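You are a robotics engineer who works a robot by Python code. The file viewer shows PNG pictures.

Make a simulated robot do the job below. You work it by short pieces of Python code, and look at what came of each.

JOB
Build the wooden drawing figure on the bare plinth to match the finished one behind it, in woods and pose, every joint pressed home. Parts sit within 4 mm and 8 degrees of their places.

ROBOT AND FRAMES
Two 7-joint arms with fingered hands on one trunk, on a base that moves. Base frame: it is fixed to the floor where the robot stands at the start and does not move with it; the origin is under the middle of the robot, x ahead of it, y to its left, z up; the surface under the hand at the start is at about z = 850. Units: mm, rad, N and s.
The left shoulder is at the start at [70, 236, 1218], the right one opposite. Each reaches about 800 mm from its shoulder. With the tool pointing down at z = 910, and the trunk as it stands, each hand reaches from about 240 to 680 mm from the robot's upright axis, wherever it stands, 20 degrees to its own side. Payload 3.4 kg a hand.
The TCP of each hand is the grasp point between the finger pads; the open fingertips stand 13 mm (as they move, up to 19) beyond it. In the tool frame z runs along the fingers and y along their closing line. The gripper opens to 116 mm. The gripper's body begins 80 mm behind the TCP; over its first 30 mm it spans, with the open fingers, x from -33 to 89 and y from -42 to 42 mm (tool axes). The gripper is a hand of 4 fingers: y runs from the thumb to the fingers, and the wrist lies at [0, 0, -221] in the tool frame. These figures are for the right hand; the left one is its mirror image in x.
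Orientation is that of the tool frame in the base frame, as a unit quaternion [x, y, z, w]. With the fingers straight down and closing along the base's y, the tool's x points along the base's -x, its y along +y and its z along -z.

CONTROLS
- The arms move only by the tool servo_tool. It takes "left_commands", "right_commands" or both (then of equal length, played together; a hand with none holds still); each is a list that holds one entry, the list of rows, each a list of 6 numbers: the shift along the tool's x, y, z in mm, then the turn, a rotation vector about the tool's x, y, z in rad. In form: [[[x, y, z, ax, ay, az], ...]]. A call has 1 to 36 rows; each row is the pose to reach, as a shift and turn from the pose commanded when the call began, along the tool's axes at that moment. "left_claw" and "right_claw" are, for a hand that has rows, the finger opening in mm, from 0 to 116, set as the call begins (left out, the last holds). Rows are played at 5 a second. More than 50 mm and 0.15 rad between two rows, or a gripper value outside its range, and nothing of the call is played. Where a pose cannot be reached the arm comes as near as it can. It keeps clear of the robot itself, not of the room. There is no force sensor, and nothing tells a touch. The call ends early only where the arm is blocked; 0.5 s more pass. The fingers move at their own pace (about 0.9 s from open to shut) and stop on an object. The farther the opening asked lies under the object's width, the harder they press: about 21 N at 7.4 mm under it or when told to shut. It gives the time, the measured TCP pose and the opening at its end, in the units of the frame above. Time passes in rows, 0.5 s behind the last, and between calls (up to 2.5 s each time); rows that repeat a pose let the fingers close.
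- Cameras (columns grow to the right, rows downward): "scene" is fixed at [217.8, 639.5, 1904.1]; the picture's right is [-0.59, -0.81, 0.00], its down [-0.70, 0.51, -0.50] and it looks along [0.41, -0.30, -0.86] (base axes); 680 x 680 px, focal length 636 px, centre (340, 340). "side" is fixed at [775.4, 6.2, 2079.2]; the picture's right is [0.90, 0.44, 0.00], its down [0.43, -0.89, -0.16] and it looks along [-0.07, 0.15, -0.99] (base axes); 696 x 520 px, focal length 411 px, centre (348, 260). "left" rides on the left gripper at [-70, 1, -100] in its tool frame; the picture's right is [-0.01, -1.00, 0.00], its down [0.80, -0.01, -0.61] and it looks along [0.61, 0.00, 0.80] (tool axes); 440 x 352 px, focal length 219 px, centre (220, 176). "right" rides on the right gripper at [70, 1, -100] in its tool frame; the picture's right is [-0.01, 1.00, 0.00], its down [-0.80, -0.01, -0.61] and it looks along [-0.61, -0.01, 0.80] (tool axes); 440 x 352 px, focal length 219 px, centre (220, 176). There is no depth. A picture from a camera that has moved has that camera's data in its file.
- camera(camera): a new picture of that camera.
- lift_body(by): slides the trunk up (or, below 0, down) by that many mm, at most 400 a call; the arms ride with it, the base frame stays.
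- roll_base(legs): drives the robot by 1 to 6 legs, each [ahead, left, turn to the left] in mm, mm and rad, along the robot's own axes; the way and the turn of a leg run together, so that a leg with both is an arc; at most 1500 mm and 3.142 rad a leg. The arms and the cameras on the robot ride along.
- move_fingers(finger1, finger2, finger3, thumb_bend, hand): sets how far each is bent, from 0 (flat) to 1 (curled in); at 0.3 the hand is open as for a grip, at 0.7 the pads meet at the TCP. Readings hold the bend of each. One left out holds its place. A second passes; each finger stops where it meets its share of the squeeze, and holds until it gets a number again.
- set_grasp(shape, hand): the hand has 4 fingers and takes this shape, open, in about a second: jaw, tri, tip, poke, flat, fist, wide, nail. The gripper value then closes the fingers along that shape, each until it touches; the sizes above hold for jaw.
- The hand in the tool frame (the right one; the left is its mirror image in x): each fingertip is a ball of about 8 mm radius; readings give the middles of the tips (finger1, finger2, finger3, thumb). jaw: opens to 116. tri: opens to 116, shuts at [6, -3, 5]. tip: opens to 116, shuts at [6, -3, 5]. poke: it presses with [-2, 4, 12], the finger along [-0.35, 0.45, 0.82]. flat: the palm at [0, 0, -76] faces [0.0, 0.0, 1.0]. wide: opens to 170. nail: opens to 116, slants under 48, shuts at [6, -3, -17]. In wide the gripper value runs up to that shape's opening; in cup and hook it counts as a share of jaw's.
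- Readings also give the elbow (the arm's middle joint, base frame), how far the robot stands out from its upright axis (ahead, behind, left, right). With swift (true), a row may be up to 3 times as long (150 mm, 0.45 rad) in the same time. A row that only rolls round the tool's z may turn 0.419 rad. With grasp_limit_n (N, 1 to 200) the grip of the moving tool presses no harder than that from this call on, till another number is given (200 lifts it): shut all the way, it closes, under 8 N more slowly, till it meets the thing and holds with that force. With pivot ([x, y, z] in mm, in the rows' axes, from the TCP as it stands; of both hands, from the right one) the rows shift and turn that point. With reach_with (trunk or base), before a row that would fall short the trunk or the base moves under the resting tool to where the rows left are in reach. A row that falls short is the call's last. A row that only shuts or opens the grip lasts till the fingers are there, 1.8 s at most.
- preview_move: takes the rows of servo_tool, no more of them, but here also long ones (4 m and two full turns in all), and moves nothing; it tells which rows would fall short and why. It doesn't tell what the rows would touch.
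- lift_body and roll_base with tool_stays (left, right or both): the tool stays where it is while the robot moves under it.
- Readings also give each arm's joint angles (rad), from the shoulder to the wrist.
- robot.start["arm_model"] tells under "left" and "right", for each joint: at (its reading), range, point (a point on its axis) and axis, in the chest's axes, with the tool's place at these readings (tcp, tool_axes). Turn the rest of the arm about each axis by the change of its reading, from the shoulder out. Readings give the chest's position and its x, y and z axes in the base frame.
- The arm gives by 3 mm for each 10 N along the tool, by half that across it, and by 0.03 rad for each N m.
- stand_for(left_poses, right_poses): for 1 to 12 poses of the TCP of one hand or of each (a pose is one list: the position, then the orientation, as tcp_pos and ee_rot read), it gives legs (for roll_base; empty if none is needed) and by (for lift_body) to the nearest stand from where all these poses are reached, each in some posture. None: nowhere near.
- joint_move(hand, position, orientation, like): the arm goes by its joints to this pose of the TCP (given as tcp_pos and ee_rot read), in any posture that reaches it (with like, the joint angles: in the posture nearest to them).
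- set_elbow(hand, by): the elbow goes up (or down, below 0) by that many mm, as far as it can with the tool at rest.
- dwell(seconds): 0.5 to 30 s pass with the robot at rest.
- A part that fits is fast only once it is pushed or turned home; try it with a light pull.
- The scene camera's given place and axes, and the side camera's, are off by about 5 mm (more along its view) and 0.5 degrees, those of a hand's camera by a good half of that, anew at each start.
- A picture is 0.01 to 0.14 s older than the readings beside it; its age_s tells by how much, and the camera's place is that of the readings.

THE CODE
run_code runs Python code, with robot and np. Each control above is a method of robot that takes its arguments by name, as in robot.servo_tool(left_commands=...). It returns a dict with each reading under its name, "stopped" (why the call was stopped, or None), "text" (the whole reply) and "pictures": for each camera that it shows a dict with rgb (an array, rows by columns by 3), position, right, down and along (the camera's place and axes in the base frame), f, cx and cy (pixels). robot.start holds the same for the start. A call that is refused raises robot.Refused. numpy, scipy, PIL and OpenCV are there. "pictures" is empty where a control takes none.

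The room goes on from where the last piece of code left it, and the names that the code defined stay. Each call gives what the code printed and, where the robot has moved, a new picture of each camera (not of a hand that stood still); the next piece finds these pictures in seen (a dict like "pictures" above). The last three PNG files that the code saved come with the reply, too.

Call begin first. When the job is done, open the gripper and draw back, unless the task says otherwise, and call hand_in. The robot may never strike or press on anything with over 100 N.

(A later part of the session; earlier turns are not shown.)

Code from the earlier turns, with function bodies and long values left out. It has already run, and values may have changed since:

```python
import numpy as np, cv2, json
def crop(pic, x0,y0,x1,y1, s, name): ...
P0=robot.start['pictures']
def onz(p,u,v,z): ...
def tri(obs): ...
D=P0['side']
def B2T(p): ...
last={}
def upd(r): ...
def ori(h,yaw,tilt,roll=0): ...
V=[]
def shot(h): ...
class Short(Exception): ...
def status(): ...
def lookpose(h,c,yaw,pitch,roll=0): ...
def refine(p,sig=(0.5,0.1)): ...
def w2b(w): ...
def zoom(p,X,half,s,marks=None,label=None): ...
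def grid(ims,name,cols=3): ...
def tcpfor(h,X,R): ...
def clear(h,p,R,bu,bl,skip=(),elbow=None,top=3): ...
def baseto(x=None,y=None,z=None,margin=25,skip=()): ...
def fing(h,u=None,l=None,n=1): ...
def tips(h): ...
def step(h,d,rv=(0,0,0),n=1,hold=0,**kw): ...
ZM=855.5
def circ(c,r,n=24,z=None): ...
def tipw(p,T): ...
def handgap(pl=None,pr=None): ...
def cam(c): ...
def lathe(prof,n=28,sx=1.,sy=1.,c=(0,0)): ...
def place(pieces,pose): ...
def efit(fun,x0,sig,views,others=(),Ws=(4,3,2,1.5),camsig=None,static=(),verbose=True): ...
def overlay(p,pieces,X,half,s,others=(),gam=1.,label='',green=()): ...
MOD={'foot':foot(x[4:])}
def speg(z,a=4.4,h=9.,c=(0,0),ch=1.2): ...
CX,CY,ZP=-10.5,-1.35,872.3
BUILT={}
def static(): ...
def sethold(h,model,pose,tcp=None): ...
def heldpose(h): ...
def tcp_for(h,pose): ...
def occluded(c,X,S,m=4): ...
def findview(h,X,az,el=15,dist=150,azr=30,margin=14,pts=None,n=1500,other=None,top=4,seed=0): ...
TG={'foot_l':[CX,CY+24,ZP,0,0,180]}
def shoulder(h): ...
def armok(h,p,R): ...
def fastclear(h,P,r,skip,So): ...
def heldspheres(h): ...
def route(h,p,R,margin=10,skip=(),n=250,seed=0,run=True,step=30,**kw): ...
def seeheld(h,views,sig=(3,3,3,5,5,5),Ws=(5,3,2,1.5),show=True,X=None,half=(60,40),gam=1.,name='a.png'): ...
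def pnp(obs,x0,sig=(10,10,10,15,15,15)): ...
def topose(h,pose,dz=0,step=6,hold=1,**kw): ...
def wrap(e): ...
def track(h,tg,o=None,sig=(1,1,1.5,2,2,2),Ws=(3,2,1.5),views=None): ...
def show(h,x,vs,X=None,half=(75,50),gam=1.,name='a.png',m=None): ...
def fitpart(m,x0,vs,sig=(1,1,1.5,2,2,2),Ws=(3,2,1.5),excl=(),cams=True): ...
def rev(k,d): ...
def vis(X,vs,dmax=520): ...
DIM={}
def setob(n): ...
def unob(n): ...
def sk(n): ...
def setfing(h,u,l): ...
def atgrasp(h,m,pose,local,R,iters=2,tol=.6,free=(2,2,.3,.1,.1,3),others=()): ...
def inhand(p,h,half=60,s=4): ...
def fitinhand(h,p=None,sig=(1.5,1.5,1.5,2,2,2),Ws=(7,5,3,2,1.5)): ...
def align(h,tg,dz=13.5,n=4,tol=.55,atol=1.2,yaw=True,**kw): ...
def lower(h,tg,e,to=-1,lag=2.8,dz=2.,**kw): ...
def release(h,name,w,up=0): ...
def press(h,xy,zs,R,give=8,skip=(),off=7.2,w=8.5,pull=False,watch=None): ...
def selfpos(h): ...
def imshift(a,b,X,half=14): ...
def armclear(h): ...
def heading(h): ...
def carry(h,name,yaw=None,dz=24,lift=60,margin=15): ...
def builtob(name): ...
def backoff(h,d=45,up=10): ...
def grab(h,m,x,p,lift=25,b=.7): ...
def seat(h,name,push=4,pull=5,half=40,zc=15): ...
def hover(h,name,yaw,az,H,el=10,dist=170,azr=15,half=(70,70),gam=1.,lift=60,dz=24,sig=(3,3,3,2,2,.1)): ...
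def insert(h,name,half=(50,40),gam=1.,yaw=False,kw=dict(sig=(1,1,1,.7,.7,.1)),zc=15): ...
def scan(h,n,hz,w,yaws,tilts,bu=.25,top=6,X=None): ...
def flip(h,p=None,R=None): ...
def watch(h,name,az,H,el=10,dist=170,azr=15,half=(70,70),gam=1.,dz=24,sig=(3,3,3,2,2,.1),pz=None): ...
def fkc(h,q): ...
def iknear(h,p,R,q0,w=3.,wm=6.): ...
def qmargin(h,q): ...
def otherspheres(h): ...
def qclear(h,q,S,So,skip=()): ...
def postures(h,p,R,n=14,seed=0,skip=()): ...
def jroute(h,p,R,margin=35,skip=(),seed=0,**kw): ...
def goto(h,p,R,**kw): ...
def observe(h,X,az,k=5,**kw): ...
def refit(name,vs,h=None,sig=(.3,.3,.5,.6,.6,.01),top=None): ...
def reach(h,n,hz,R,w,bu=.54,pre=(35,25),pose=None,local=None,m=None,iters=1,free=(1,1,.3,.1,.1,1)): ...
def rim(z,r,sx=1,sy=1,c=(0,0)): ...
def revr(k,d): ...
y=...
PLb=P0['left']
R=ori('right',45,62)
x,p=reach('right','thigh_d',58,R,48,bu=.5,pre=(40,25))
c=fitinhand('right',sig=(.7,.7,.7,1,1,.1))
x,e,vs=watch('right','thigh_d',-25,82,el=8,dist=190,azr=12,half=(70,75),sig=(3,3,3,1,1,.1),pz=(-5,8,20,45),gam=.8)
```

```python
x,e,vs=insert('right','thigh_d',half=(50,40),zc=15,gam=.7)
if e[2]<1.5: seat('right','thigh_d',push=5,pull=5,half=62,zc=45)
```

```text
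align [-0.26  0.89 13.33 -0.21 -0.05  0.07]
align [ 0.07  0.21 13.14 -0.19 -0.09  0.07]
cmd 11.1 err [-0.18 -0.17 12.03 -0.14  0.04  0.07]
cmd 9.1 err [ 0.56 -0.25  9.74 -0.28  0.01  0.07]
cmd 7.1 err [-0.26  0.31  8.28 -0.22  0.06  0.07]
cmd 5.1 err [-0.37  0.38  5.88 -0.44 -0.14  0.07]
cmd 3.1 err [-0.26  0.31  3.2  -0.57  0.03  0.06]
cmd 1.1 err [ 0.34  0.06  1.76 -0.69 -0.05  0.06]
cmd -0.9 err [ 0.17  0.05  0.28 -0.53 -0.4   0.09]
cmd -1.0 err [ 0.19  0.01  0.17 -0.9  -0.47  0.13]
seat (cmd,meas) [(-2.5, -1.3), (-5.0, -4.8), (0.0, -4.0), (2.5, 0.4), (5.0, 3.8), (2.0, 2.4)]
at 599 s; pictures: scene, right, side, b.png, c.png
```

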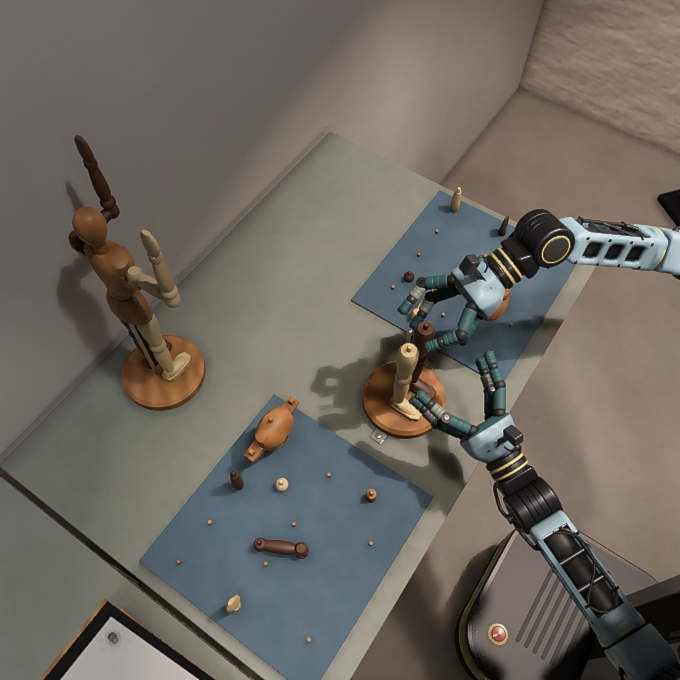

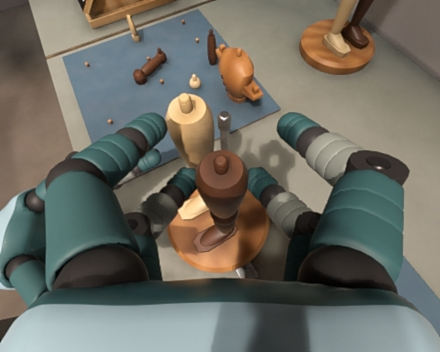

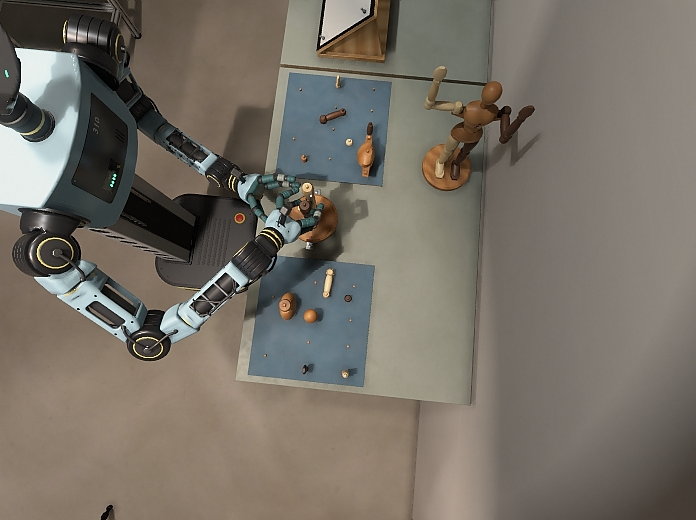

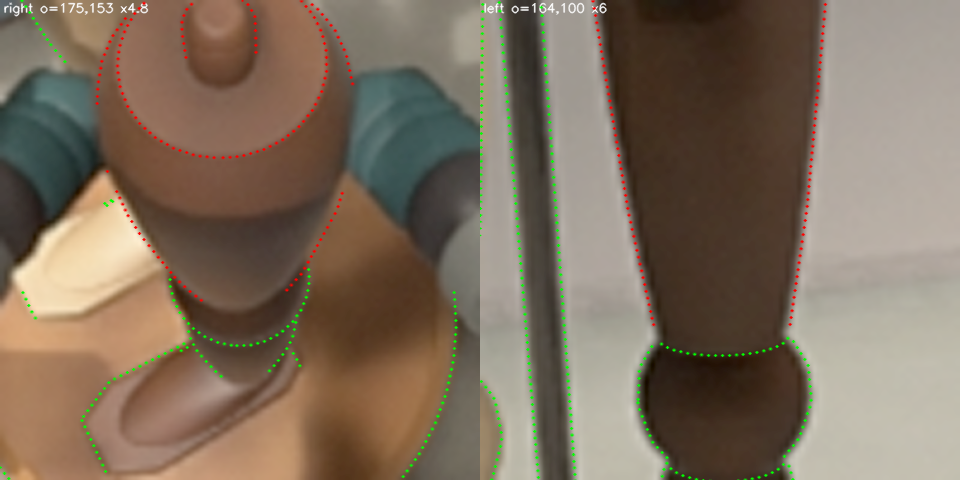

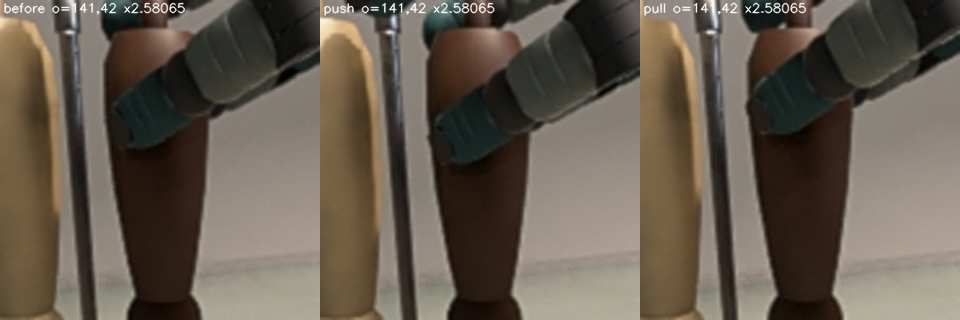

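```python
release('right','thigh_d',48); builtob('thigh_d'); backoff('right',60,10)
backoff('left',30,0)
goto('left',(-80,200,1060),ori('left',-45,75))
W=[]
for c,yaw,pitch in[((-190,-200,1000),-25,42),((-150,-380,1010),45,45)]:
    try:
        p,R=lookpose('right',c,yaw,pitch); goto('right',p,R); W.append(shot('right')); refine(W[-1])
    except Short as e: print(e)
def ell(rows,n=32):
    t=(np.arange(n)+.5)*2*np.pi/n
    return np.vstack([np.stack([a*np.cos(t),b*np.sin(t),z+0*t],1) for z,a,b in rows])
def pelvis(d):
    a0,b0,h0,a1,b1,a2,b2,a3,b3,h3,rw,rt,H,pa,ph=d
    return [ell([(0,a0,b0),(h0,a0,b0),(h0+(h3-h0)*.35,a1,b1),(h0+(h3-h0)*.72,a2,b2),(h3,a3,b3)]),lathe([(h3,rt),(h3+(H-h3)*.4,rw),(H,rt)]),speg(H,pa,ph),rim(H,rt)]
d0=[24.3,41.5,11,23.3,39,20.5,32,17,22,46,17.6,15.8,62,4.5,9.3]
PV=[V[i] for i in(3,5,7,9,11,13,17,19,29,30,33,36)]+W
for p in PV: 
    if 'extra' not in p: refine(p)
y=efit(lambda x:place(pelvis(x[4:]),[x[0],x[1],x[2],0,0,x[3]]),[-52,-274.5,ZM+.3,180]+d0,[3,3,.2,4]+[1.5]*15,PV,Ws=(5,3,2,1.5))
DIM['pelvis']=y[4:];MOD['pelvis']=pelvis(y[4:]);PE=np.array([y[0],y[1],y[2],0,0,y[3]])
grid([overlay(p,place(MOD['pelvis'],PE),(-52,-274,885),hf,240/hf) for p,hf in zip(W+[V[29]],[70]*len(W)+[35])],'a.png')
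```

```text
fit [ -51.96 -274.38  857.36  181.01   23.47   40.24   11.53   23.34   37.72   20.02   32.66   15.14   23.33   44.28   17.77   16.42   60.52    3.68   11.63] sd [0.04 0.04 0.1  0.14 0.07 0.08 0.67 0.09 0.17 0.32 0.31 0.55 0.72 0.56 0.09 0.07 0.12 0.09 0.19] n/med [(180, 0.31), (164, 0.36), (202, 0.27), (184, 0.48), (191, 0.43), (96, 0.39), (122, 0.41), (202, 0.27), (133, 0.48), (160, 0.45), (110, 0.52), (38, 0.4), (202, 0.31), (205, 0.32)]
at 614 s; pictures: scene, right, left, side, a.png
```

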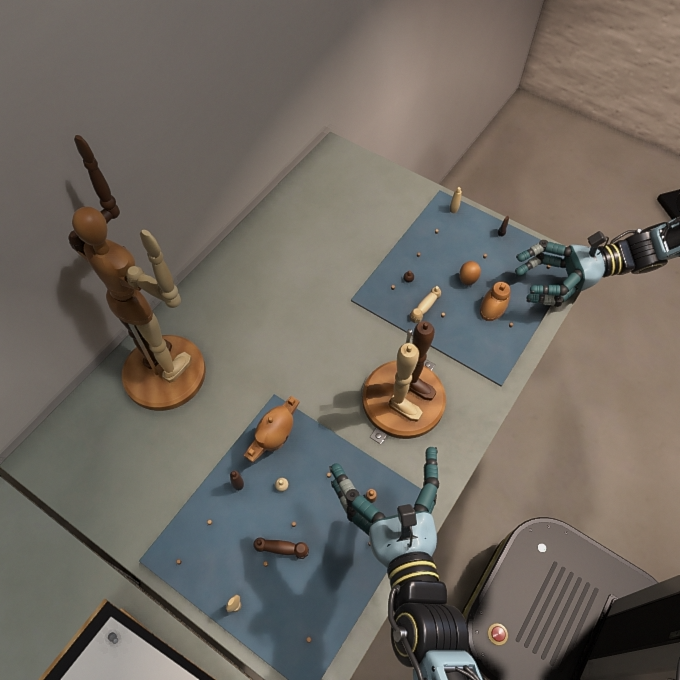

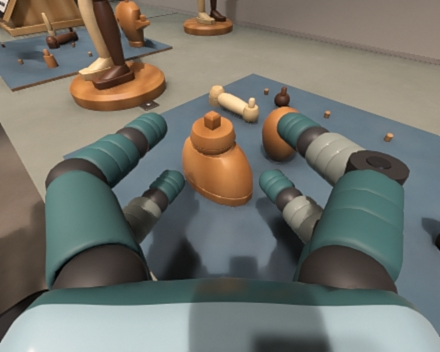

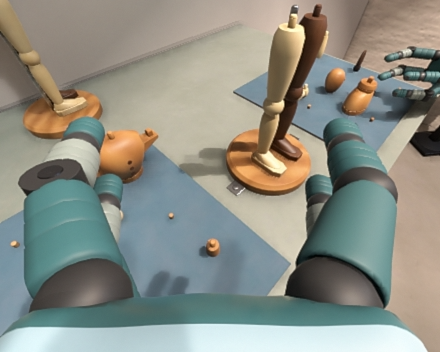

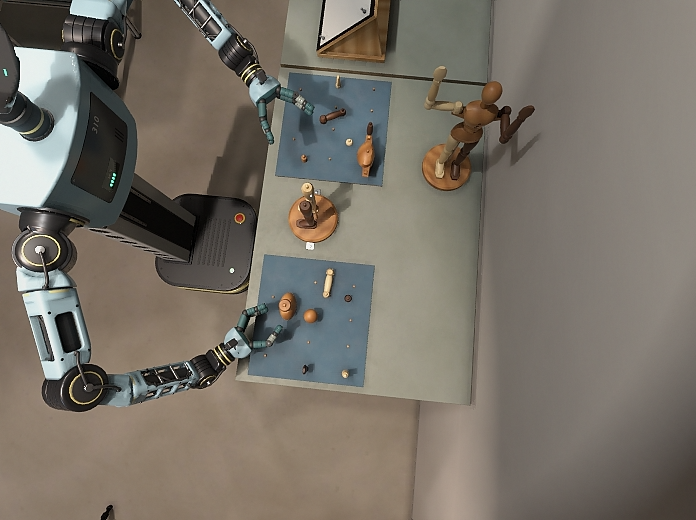

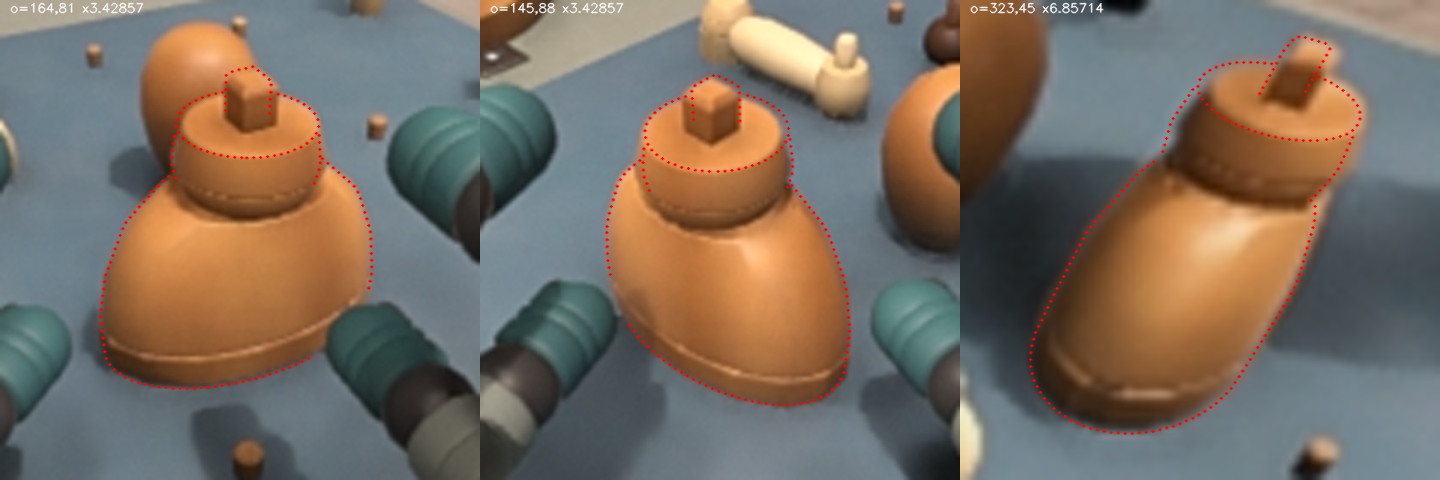

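```python
d0=DIM['pelvis'].copy(); d0[-3:]=[61.5,4.5,9.5]
y=efit(lambda x:place(pelvis(x[4:]),[x[0],x[1],x[2],0,0,x[3]]),[-52,-274.4,856.2,181]+list(d0),[2,2,.2,3]+[.7]*13+[.1,.3],W+[V[19],V[17],V[29]],Ws=(3,2,1.5),camsig=(.7,.1))
DIM['pelvis']=y[4:];MOD['pelvis']=pelvis(y[4:]);PE=np.array([y[0],y[1],y[2],0,0,y[3]])
FOUR={'left':False,'right':False}
def PIN(h): return np.array([0 if FOUR[h] else (-19. if h=='right' else 19.),0,4.7])
FOUR['right']=True
R=ori('right',PE[5]-180,0); X=PE[:3]+[0,0,11.5]
print(clear('right',tcpfor('right',X,R),R,w2b(78),w2b(78),skip=sk('pelvis')+('table',)))
setfing('right',w2b(80),w2b(80))
goto('right',(-70,-300,1020),ori('right',20,30))
x,p=reach('right','pelvis',11.5,R,80,bu=w2b(80),pre=(0,75),pose=PE,free=(1,1,.3,.1,.1,1));status()
```

```text
fit [ -53.9  -274.28  856.4   181.57   22.23   40.43   12.68   23.4    38.09   20.43   31.96   15.82   23.27   44.65   18.5    15.9    60.45    4.48   10.73] sd [0.39 0.38 0.19 0.26 0.17 0.16 0.6  0.14 0.23 0.28 0.29 0.42 0.53 0.36 0.1  0.07 0.19 0.05 0.15] n/med [(209, 0.23), (218, 0.17), (221, 0.32), (145, 0.35), (130, 0.35)]
[(31.3, 'head'), (66.9, 'uarm_l'), (99.1, 'hand_d')]
fit [ -53.23 -274.56  856.46    0.04   -0.3   182.67] sd [0.14 0.1  0.23 0.09 0.09 0.64] n/med [(287, 0.38)]
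Traceback (most recent call last):
  File "code98", line 12, in <module>
    x,p=reach('right','pelvis',11.5,R,80,bu=w2b(80),pre=(0,75),pose=PE,free=(1,1,.3,.1,.1,1));status()
        ~~~~~^^^^^^^^^^^^^^^^^^^^^^^^^^^^^^^^^^^^^^^^^^^^^^^^^^^^^^^^^^^^^^^^^^^^^^^^^^^^^^^^
  File "code79", line 11, in reach
    X=G(x); route(h,tcpfor(h,X+[0,0,1],R),R,skip=sk(n),step=8,hold=1,margin=6)
            ~~~~~^^^^^^^^^^^^^^^^^^^^^^^^^^^^^^^^^^^^^^^^^^^^^^^^^^^^^^^^^^^^^
Short: right hand would fall short: row 2 (row 2: joint 1, 2 at its end (1 is at the shoulder); short by 38.0 mm and 0.0 rad; another posture of the arm reaches the last pose; with reach_with the robot looks for a place from which the rows are in reach)
right
at 622 s; pictures: scene, right, side, a.png
```

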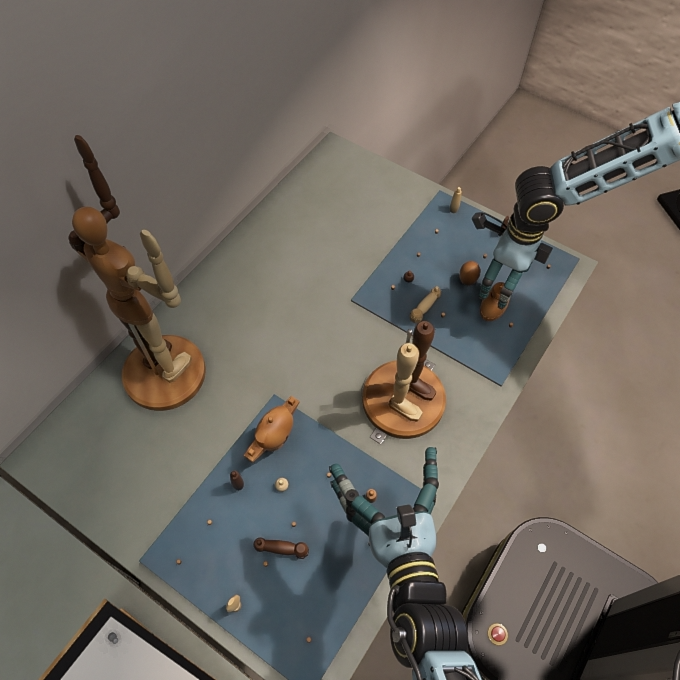

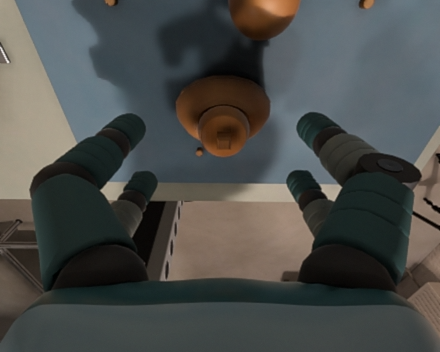

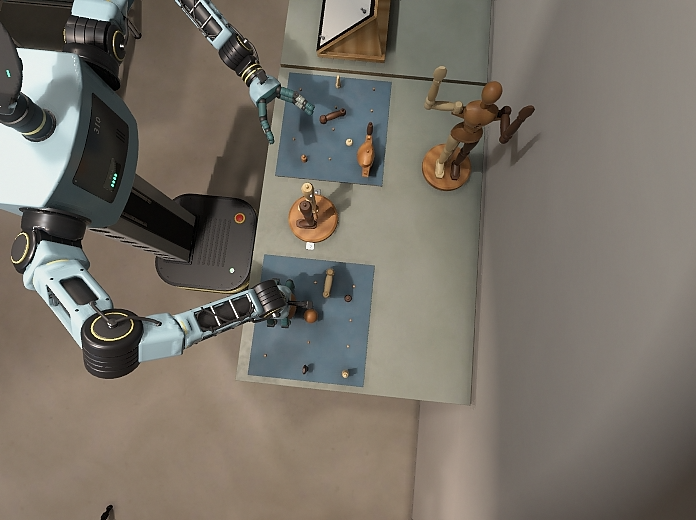

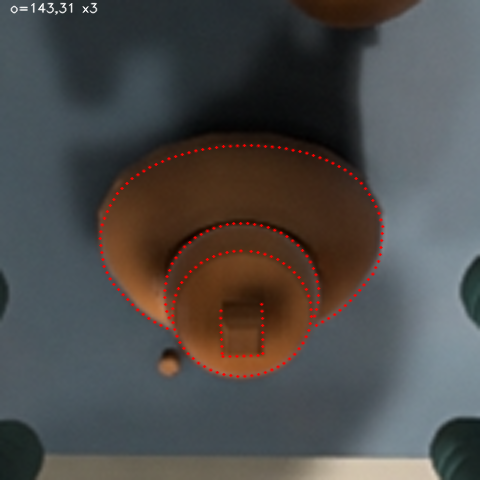

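```python
status(); p=cam('right');refine(p)
def pelvis(d):
    a0,b0,h0,a1,b1,a2,b2,a3,b3,h3,rw,rt,H,pa,ph,o0,o1,o3=d
    B=ell([(0,a0,b0),(h0,a0,b0),(h0+(h3-h0)*.35,a1,b1),(h0+(h3-h0)*.72,a2,b2),(h3,a3,b3)]); B[:,0]-=np.repeat([o0,o0,o1,(o1+o3)/2,o3],32)
    return [B,lathe([(h3,rt),(h3+(H-h3)*.4,rw),(H,rt)]),speg(H,pa,ph),rim(H,rt)]
d0=np.r_[DIM['pelvis'],2,1.5,0]; d0[0]=24.3
y=efit(lambda x:place(pelvis(x[4:]),[x[0],x[1],x[2],0,0,x[3]]),[-53.9,-274.4,856.2,181.5]+list(d0),[2,2,.2,3]+[.7]*13+[.1,.3,2,2,2],W+[V[19],V[17],V[29],p],Ws=(5,3,2,1.5),camsig=(.7,.1))
DIM['pelvis']=y[4:];MOD['pelvis']=pelvis(y[4:]);PE=np.array([y[0],y[1],y[2],0,0,y[3]])
grid([overlay(q,place(MOD['pelvis'],PE),(-52,-274,885),hf,200/hf,gam=.8) for q,hf in zip([p,W[1],V[29]],[70,70,35])],'b.png')
R=ori('right',PE[5]-180,0)
step('right',(0,0,90),n=3)
jroute('right',tcpfor('right',PE[:3]+[0,0,110],R),R);status()
```

```text
base [-552.53    2.32] 0.2 chest z 1266.5
left [ -79.39  198.52 1059.6 ] q [-0.136, 1.513, -0.389, 2.197, 0.649, 0.148, 2.093] elbow [-461.  509. 1233.] w 116.1
right [ -52.5 -272.9  947.8] q [-1.075, 2.499, 0.52, 1.614, 2.051, -0.874, 2.133] elbow [-274. -387. 1355.] w 81.7
fit [ -53.86 -274.69  856.35  181.16   23.77   40.46   11.74   23.4    37.76   20.42   31.96   16.32   23.26   44.92   18.54   15.73   60.95    4.43   10.93
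    2.13    1.77    0.25] sd [0.33 0.34 0.19 0.16 0.11 0.11 0.51 0.12 0.16 0.25 0.23 0.47 0.51 0.33 0.07 0.05 0.16 0.05 0.13 0.09 0.1  0.26] n/med [(208, 0.18), (218, 0.15), (220, 0.2), (150, 0.16), (134, 0.22), (323, 0.22)]
jm [ 1.77  0.96 -1.76  1.66  1.68 -1.53  2.23] -> [1.541, 0.988, -1.496, 1.676, 1.56, -1.616, 2.243]
base [-552.53    2.32] 0.2 chest z 1278.6
left [ -79.36  198.3  1059.6 ] q [-0.12, 1.475, -0.419, 2.176, 0.553, 0.147, 2.152] elbow [-462.  510. 1240.] w 116.1
right [ -52.63 -275.3   969.9 ] q [1.361, 0.951, -1.552, 1.616, 1.442, -1.429, 2.229] elbow [-306. -441. 1241.] w 81.7
at 628 s; pictures: scene, right, side, b.png
```

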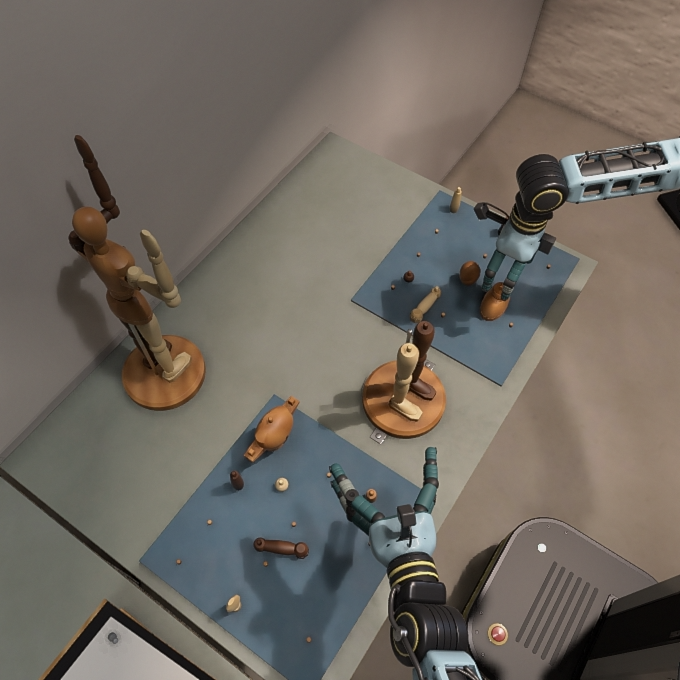

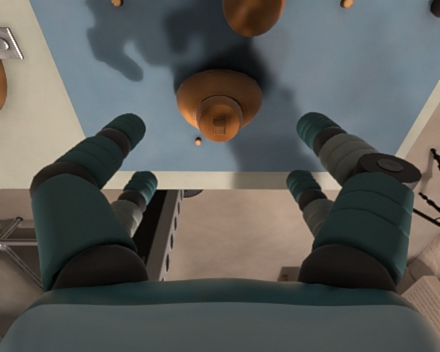

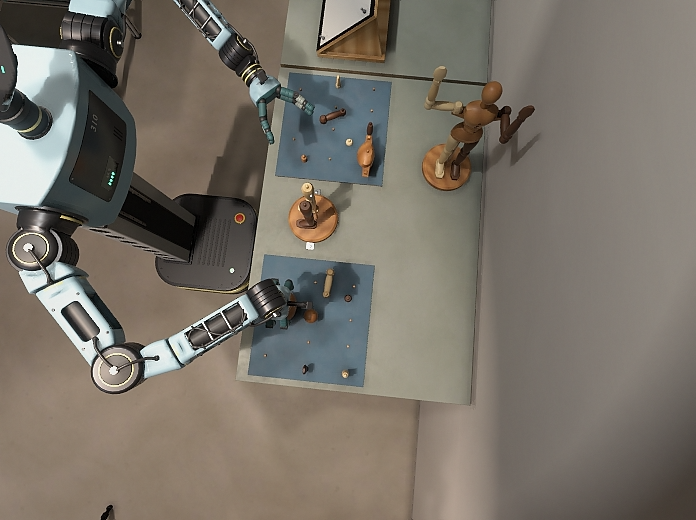

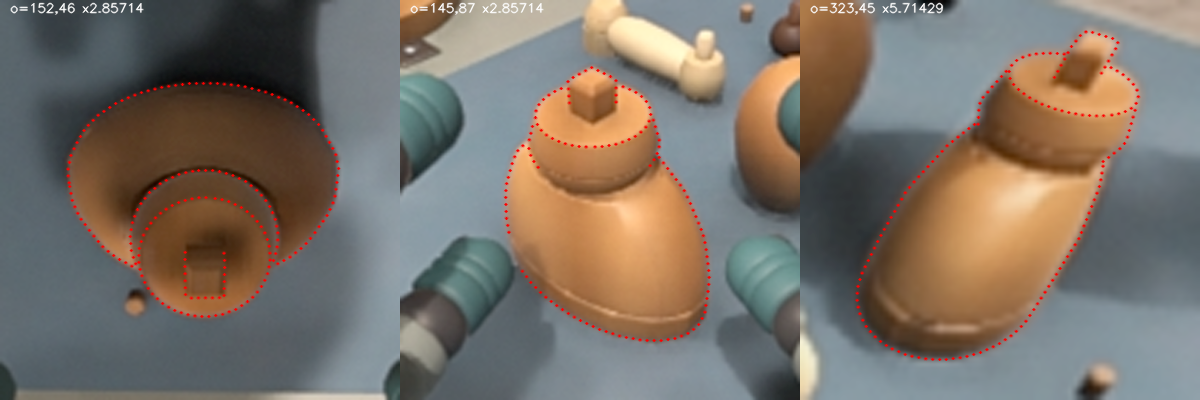

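```python
x,p=reach('right','pelvis',11,R,80,bu=w2b(80),pre=(0,75),pose=PE,local=(-2.1,0,11.5),free=(1,1,.3,.1,.1,1))
def grab4(h,m,x,p,lift=25):
    fing(h,.7,.7); upd(robot.dwell(seconds=.5)); print('closed',tips(h).ravel(),last[h+'_bend'])
    P=tipw(p,[[0,0,0]])[0]; R=p['tcp'][1]; sethold(h,m,np.array(x),(P,R))
    step(h,(0,0,lift),n=max(2,int(lift/5))); print('lifted',tips(h).ravel())
grab4('right','pelvis',x,p,30); unob('pelvis')
c=fitinhand('right',sig=(.7,.7,.7,1.5,1.5,1.5)); grid([inhand(c,'right',90,2.5)],'b.png')
```

```text
fit [ -53.62 -274.5   856.18    0.1    -0.04  181.77] sd [0.08 0.07 0.18 0.07 0.08 0.27] n/med [(316, 0.23)]
n 14 extra [-0.7  0.3 -0.6 -0.  -0.1  0.1] part [ -53.75 -274.63  856.42    0.06   -0.37  181.39] to go [-2.2  -0.71 -0.88]
n 14 extra [ 0.1  0.1  0.1 -0.   0.   0. ] part [ -53.45 -274.67  856.63   -0.05   -0.39  181.55] to go [-0.43  0.76  1.27]
[(-6.3, 'pelvis2'), (2.9, 'table'), (5.4, 'pelvis')]
closed [ 18.9  36.7   8.4 -19.8  41.3   7.  -18.7 -36.5   7.9  19.1 -27.5   9.7] [0.49, 0.47, 0.5, 0.63]
lifted [ 18.9  36.7   8.4 -18.8  42.    7.  -18.7 -36.5   7.9  19.1 -27.5   9.7]
fit [ -56.32 -279.45  884.36    0.27   -0.79 -176.52] sd [0.08 0.1  0.09 0.1  0.08 0.35] n/med [(328, 0.31)]
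in-hand change [-1.39 -4.39 -2.49  0.33 -0.4   1.93]
at 635 s; pictures: scene, right, side, a.png, b.png
```

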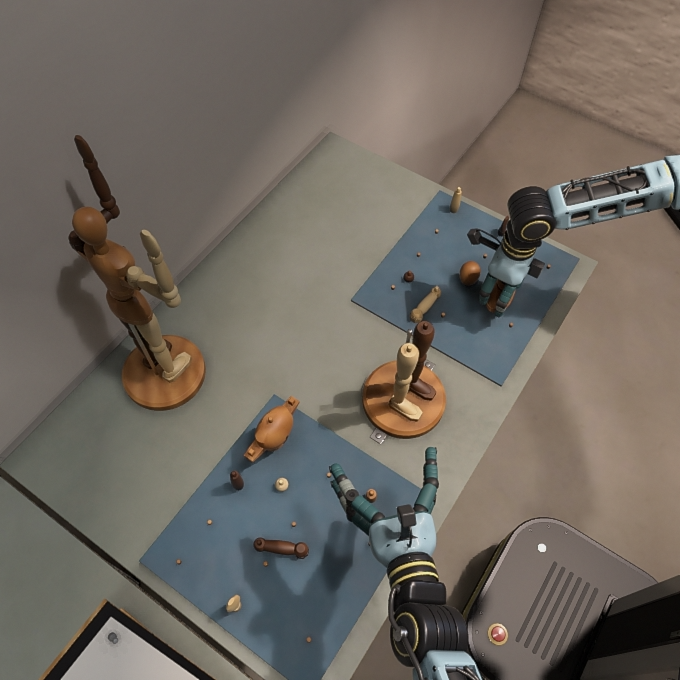

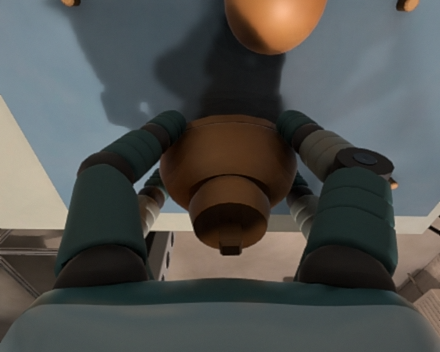

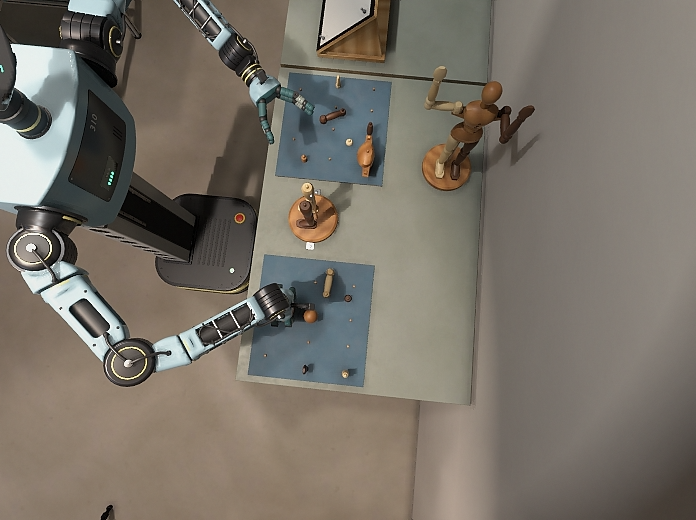

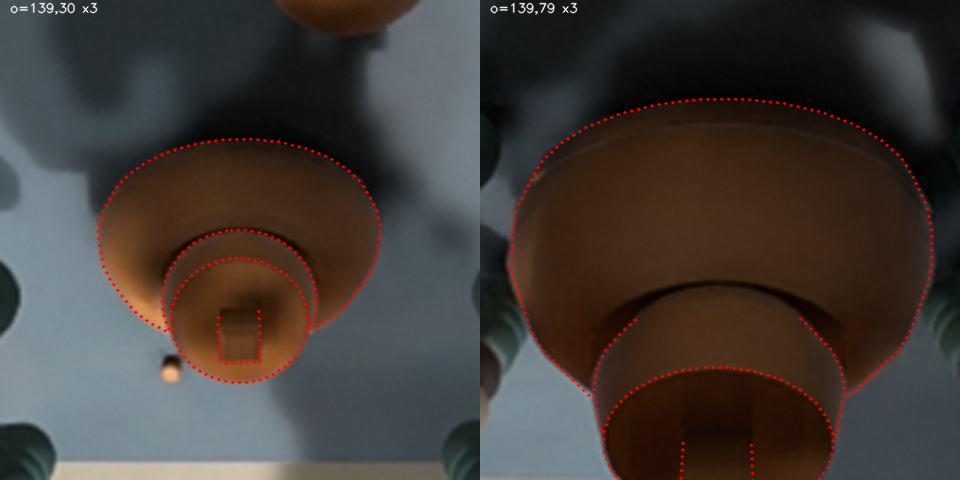

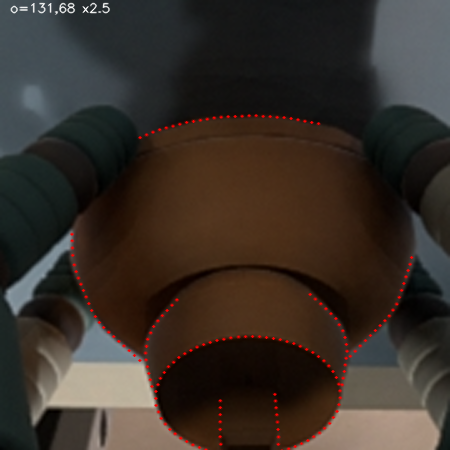

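```python
step('right',(0,0,90),n=4)
Rr=ori('right',55,55)
goto('right',(-70,-90,1200),Rr,margin=30)
X=heldpose('right')[:3]
p,R=lookpose('left',X+[50,170,-50],-100,5); print(p,p-221*R[:,2],handgap(pl=(p,R)))
goto('left',p,R,margin=20)
vs=[cam('right'),cam('left')]
for q in vs: q['extra']=np.zeros(6)
x=efit(lambda x:place(MOD['pelvis'],x),heldpose('right'),[2,2,2,1.5,1.5,1.5],vs,Ws=(6,4,2,1.5))
holes=[place([circ(c,4.5)],x)[0] for c in[(0,24,0),(0,-24,0),(-14,0,0)]]
im=zoom(vs[1],x[:3],60,5,marks=holes)
grid([overlay(vs[1],place(MOD['pelvis'],x),x[:3],60,5,gam=.7),(255*(im/255.)**.7).astype(np.uint8)],'a.png');status()
```

```text
[ -31.67  -31.97 1129.93] [   0.77  151.99 1011.84] 50.429700518838246
Traceback (most recent call last):
  File "code101", line 7, in <module>
    goto('left',p,R,margin=20)
    ~~~~^^^^^^^^^^^^^^^^^^^^^^
Short: goal clearance -17.4 [(-17.4, 'B_thigh_l'), (-3.1, 'B_thigh_l_peg'), (0.5, 'rod')]
at 639 s; pictures: scene, right, side
```

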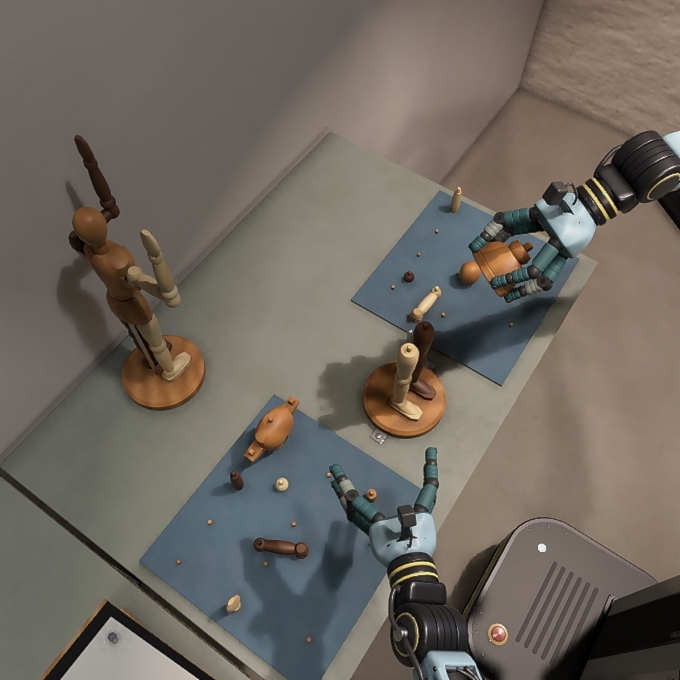

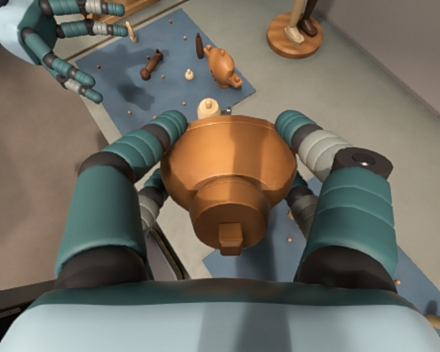

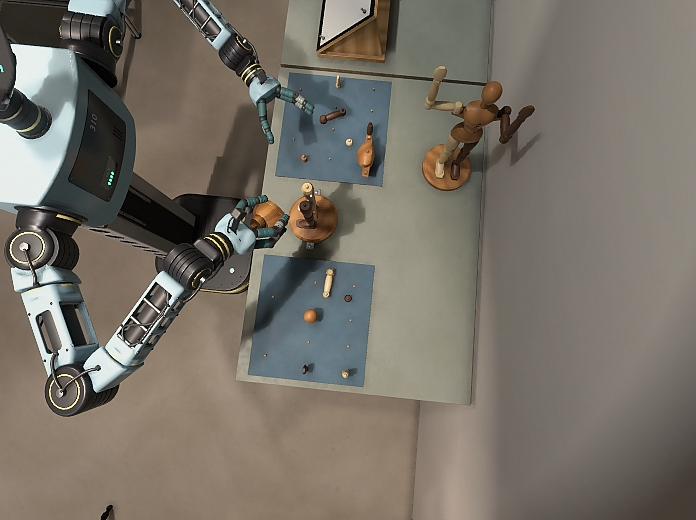

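```python
goto('right',(-70,-90,1230),ori('right',75,62),margin=30)
X=heldpose('right')[:3]
p,R=lookpose('left',X+[-50,185,-10],-75,10); print(p,p-221*R[:,2],handgap(pl=(p,R)))
goto('left',p,R,margin=20)
vs=[cam('right'),cam('left')]
for q in vs: q['extra']=np.zeros(6)
x=efit(lambda x:place(MOD['pelvis'],x),heldpose('right'),[2,2,2,1.5,1.5,1.5],vs,Ws=(6,4,2,1.5))
holes=[place([circ(c,4.5)],x)[0] for c in[(0,24,0),(0,-24,0),(-14,0,0)]]
im=zoom(vs[1],x[:3],60,5,marks=holes)
grid([overlay(vs[1],place(MOD['pelvis'],x),x[:3],60,5,gam=.7),(255*(im/255.)**.7).astype(np.uint8)],'a.png');status()
```

```text
[ -82.8    -9.36 1191.5 ] [-133.63  180.33 1090.14] 48.28712802097367
fit [ -64.02  -78.38 1218.38   61.18  -15.43 -101.7 ] sd [0.08 0.06 0.07 0.08 0.11 0.3 ] n/med [(331, 0.29), (117, 0.49)]
base [-552.53    2.32] 0.2 chest z 1279.6
left [ -83.7  -10.4 1192.4] q [0.581, 0.717, -0.962, 1.826, 0.145, 0.614, 2.405] elbow [-350.  402. 1102.] w 116.1
right [ -70.28  -91.05 1230.2 ] q [1.335, 1.143, -1.124, 1.97, 2.154, -0.885, 0.918] elbow [-349. -471. 1261.] w 47.8
at 643 s; pictures: scene, right, left, side, a.png
```

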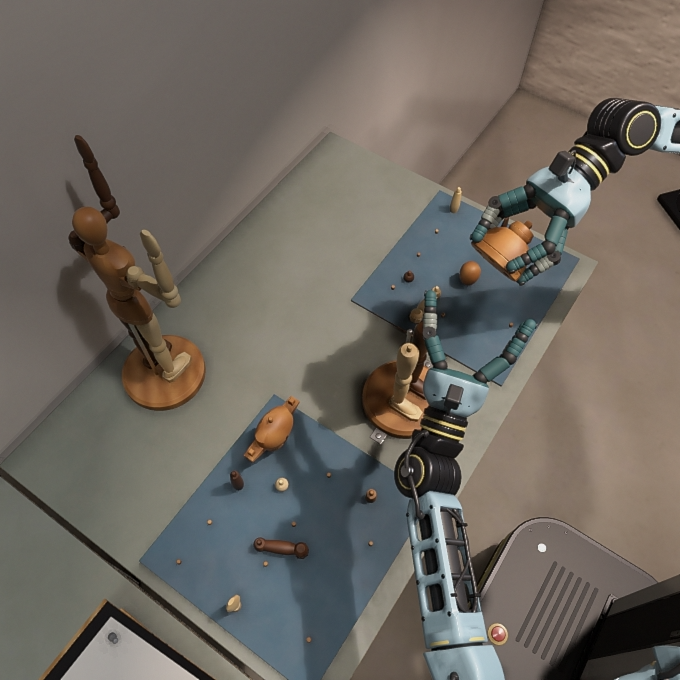

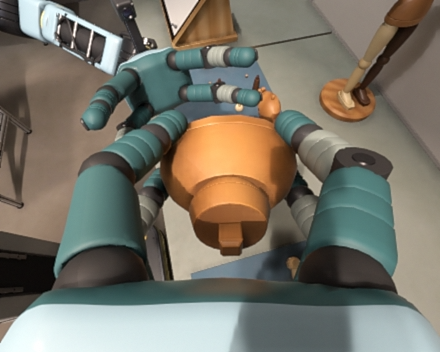

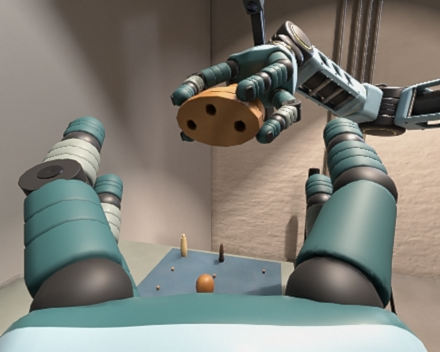

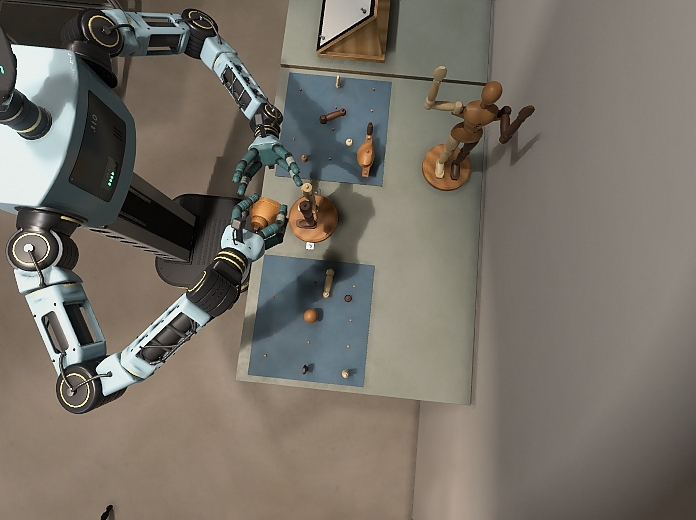

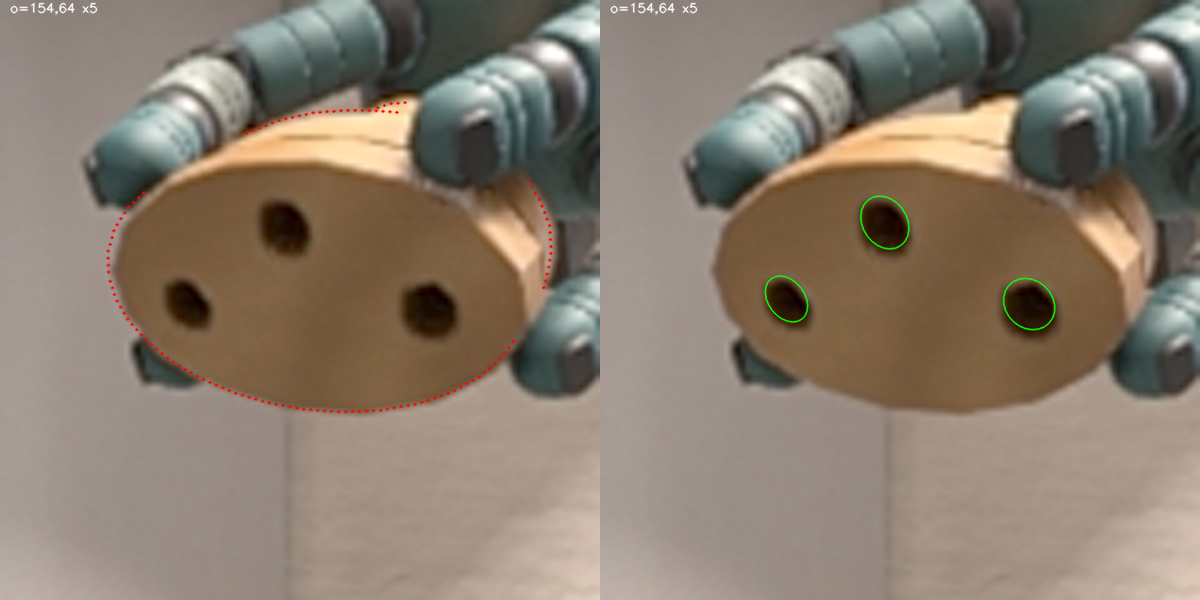

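```python
goto('left',(-110,170,1130),ori('left',-55,100),margin=20)
TG['pelvis']=[CX-.1,CY,1074.2,0,0,180]
p,R=tcp_for('right',np.add(TG['pelvis'],[0,0,24,0,0,0]))
goto('right',p+[-20,-30,50],R,margin=25); route('right',p,R,margin=8,step=15,hold=1)
X=np.array(TG['pelvis'][:3])
observe('left',X+[0,0,15],-55,el=3,dist=180,azr=15,pts=[X+[0,y,z] for z in(0,14) for y in(-24,24)])
x,e,vs=track('right',TG['pelvis'],sig=(3,3,3,1,1,1),Ws=(5,3,2,1.5));print('hover',e)
show('right',x,vs,X+[0,0,25],half=(100,70),gam=.8);status()
```

```text
view [-50.   3. 182.  -2.  14.]
hover [-0.02 -0.27 25.97 -0.02  0.41  0.26]
base [-552.53    2.32] 0.2 chest z 1278.7
left [ -54.33   44.57 1068.1 ] q [0.213, 0.668, -0.794, 1.737, 0.267, 0.543, 1.943] elbow [-418.  393. 1063.] w 116.1
right [  -6.01    2.51 1117.9 ] q [1.728, 0.066, -1.628, 0.991, 1.731, -1.621, 2.534] elbow [-212. -223. 1323.] w 46.8
at 653 s; pictures: scene, right, left, side, a.png
```

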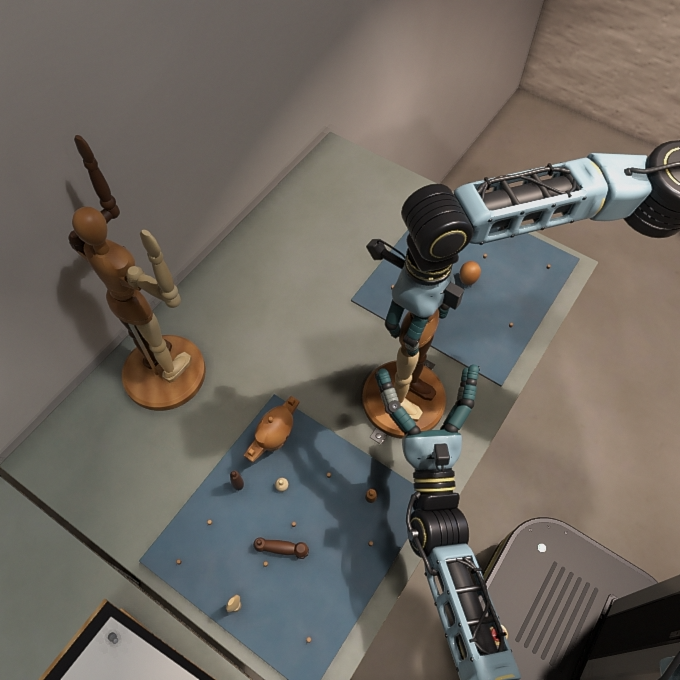

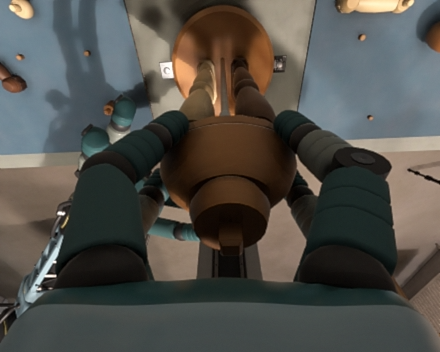

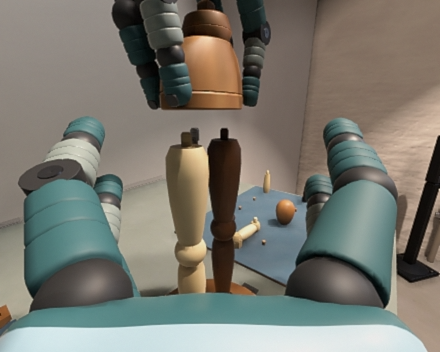

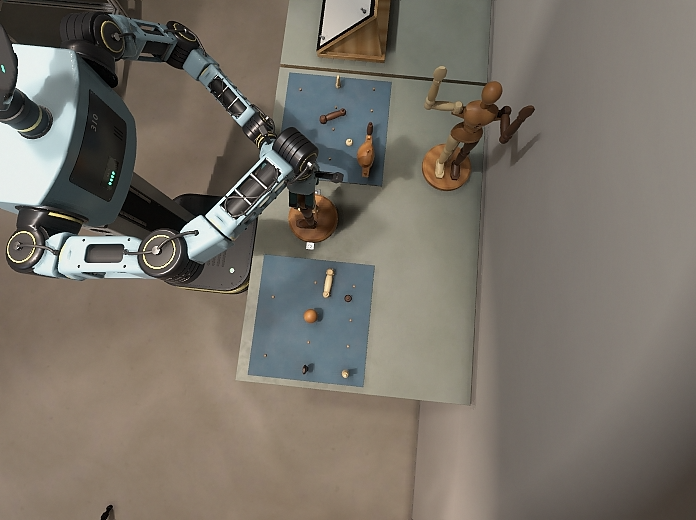

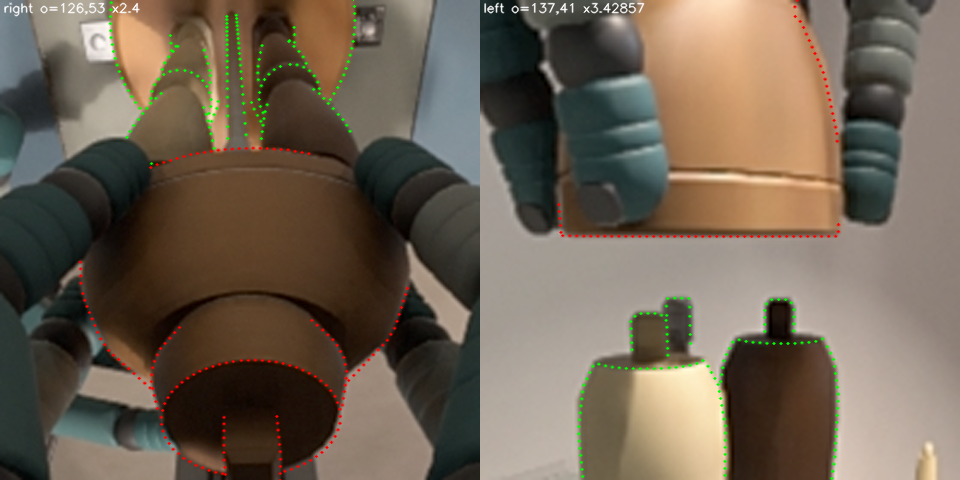

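```python
kw=dict(sig=(1,1,1,.7,.7,.7))
x,e,vs=align('right',TG['pelvis'],dz=15,yaw=True,tol=.5,atol=.7,**kw)
if np.abs(e[:2]).max()<.8: x,e,vs,cz=lower('right',TG['pelvis'],e,**kw)
show('right',x,vs,X+[0,0,10],half=(100,55),gam=.8,name='b.png')
```

```text
align [-0.69 -0.3  15.16  0.13  0.33  0.63]
align [-0.64 -1.08 12.92  1.07  3.04 -0.4 ]
align [ 1.43  0.46 16.62 -0.97 -2.97  0.75]
align [-0.47  0.06 15.1  -0.33 -0.03  0.14]
cmd 13.1 err [ 0.21  0.44 13.48 -0.24 -0.04  0.14]
cmd 11.1 err [ 0.33  0.31 11.23 -0.41 -0.22  0.19]
cmd 9.1 err [ 0.11  0.27  9.34 -0.37 -0.19  0.29]
cmd 7.1 err [-0.06  0.12  7.31 -0.42 -0.16  0.09]
cmd 5.1 err [-0.2   0.25  4.69 -0.11  0.14 -0.07]
cmd 3.1 err [-0.58 -0.06  2.29 -0.41 -0.09 -0.03]
cmd 1.1 err [-0.71  0.23  1.46 -0.09 -0.06 -0.11]
cmd -0.9 err [-0.57  0.1   0.38  0.07  0.16 -0.16]
cmd -1.0 err [-0.62  0.12  0.33  0.12  0.17 -0.15]
at 662 s; pictures: scene, right, side, b.png
```

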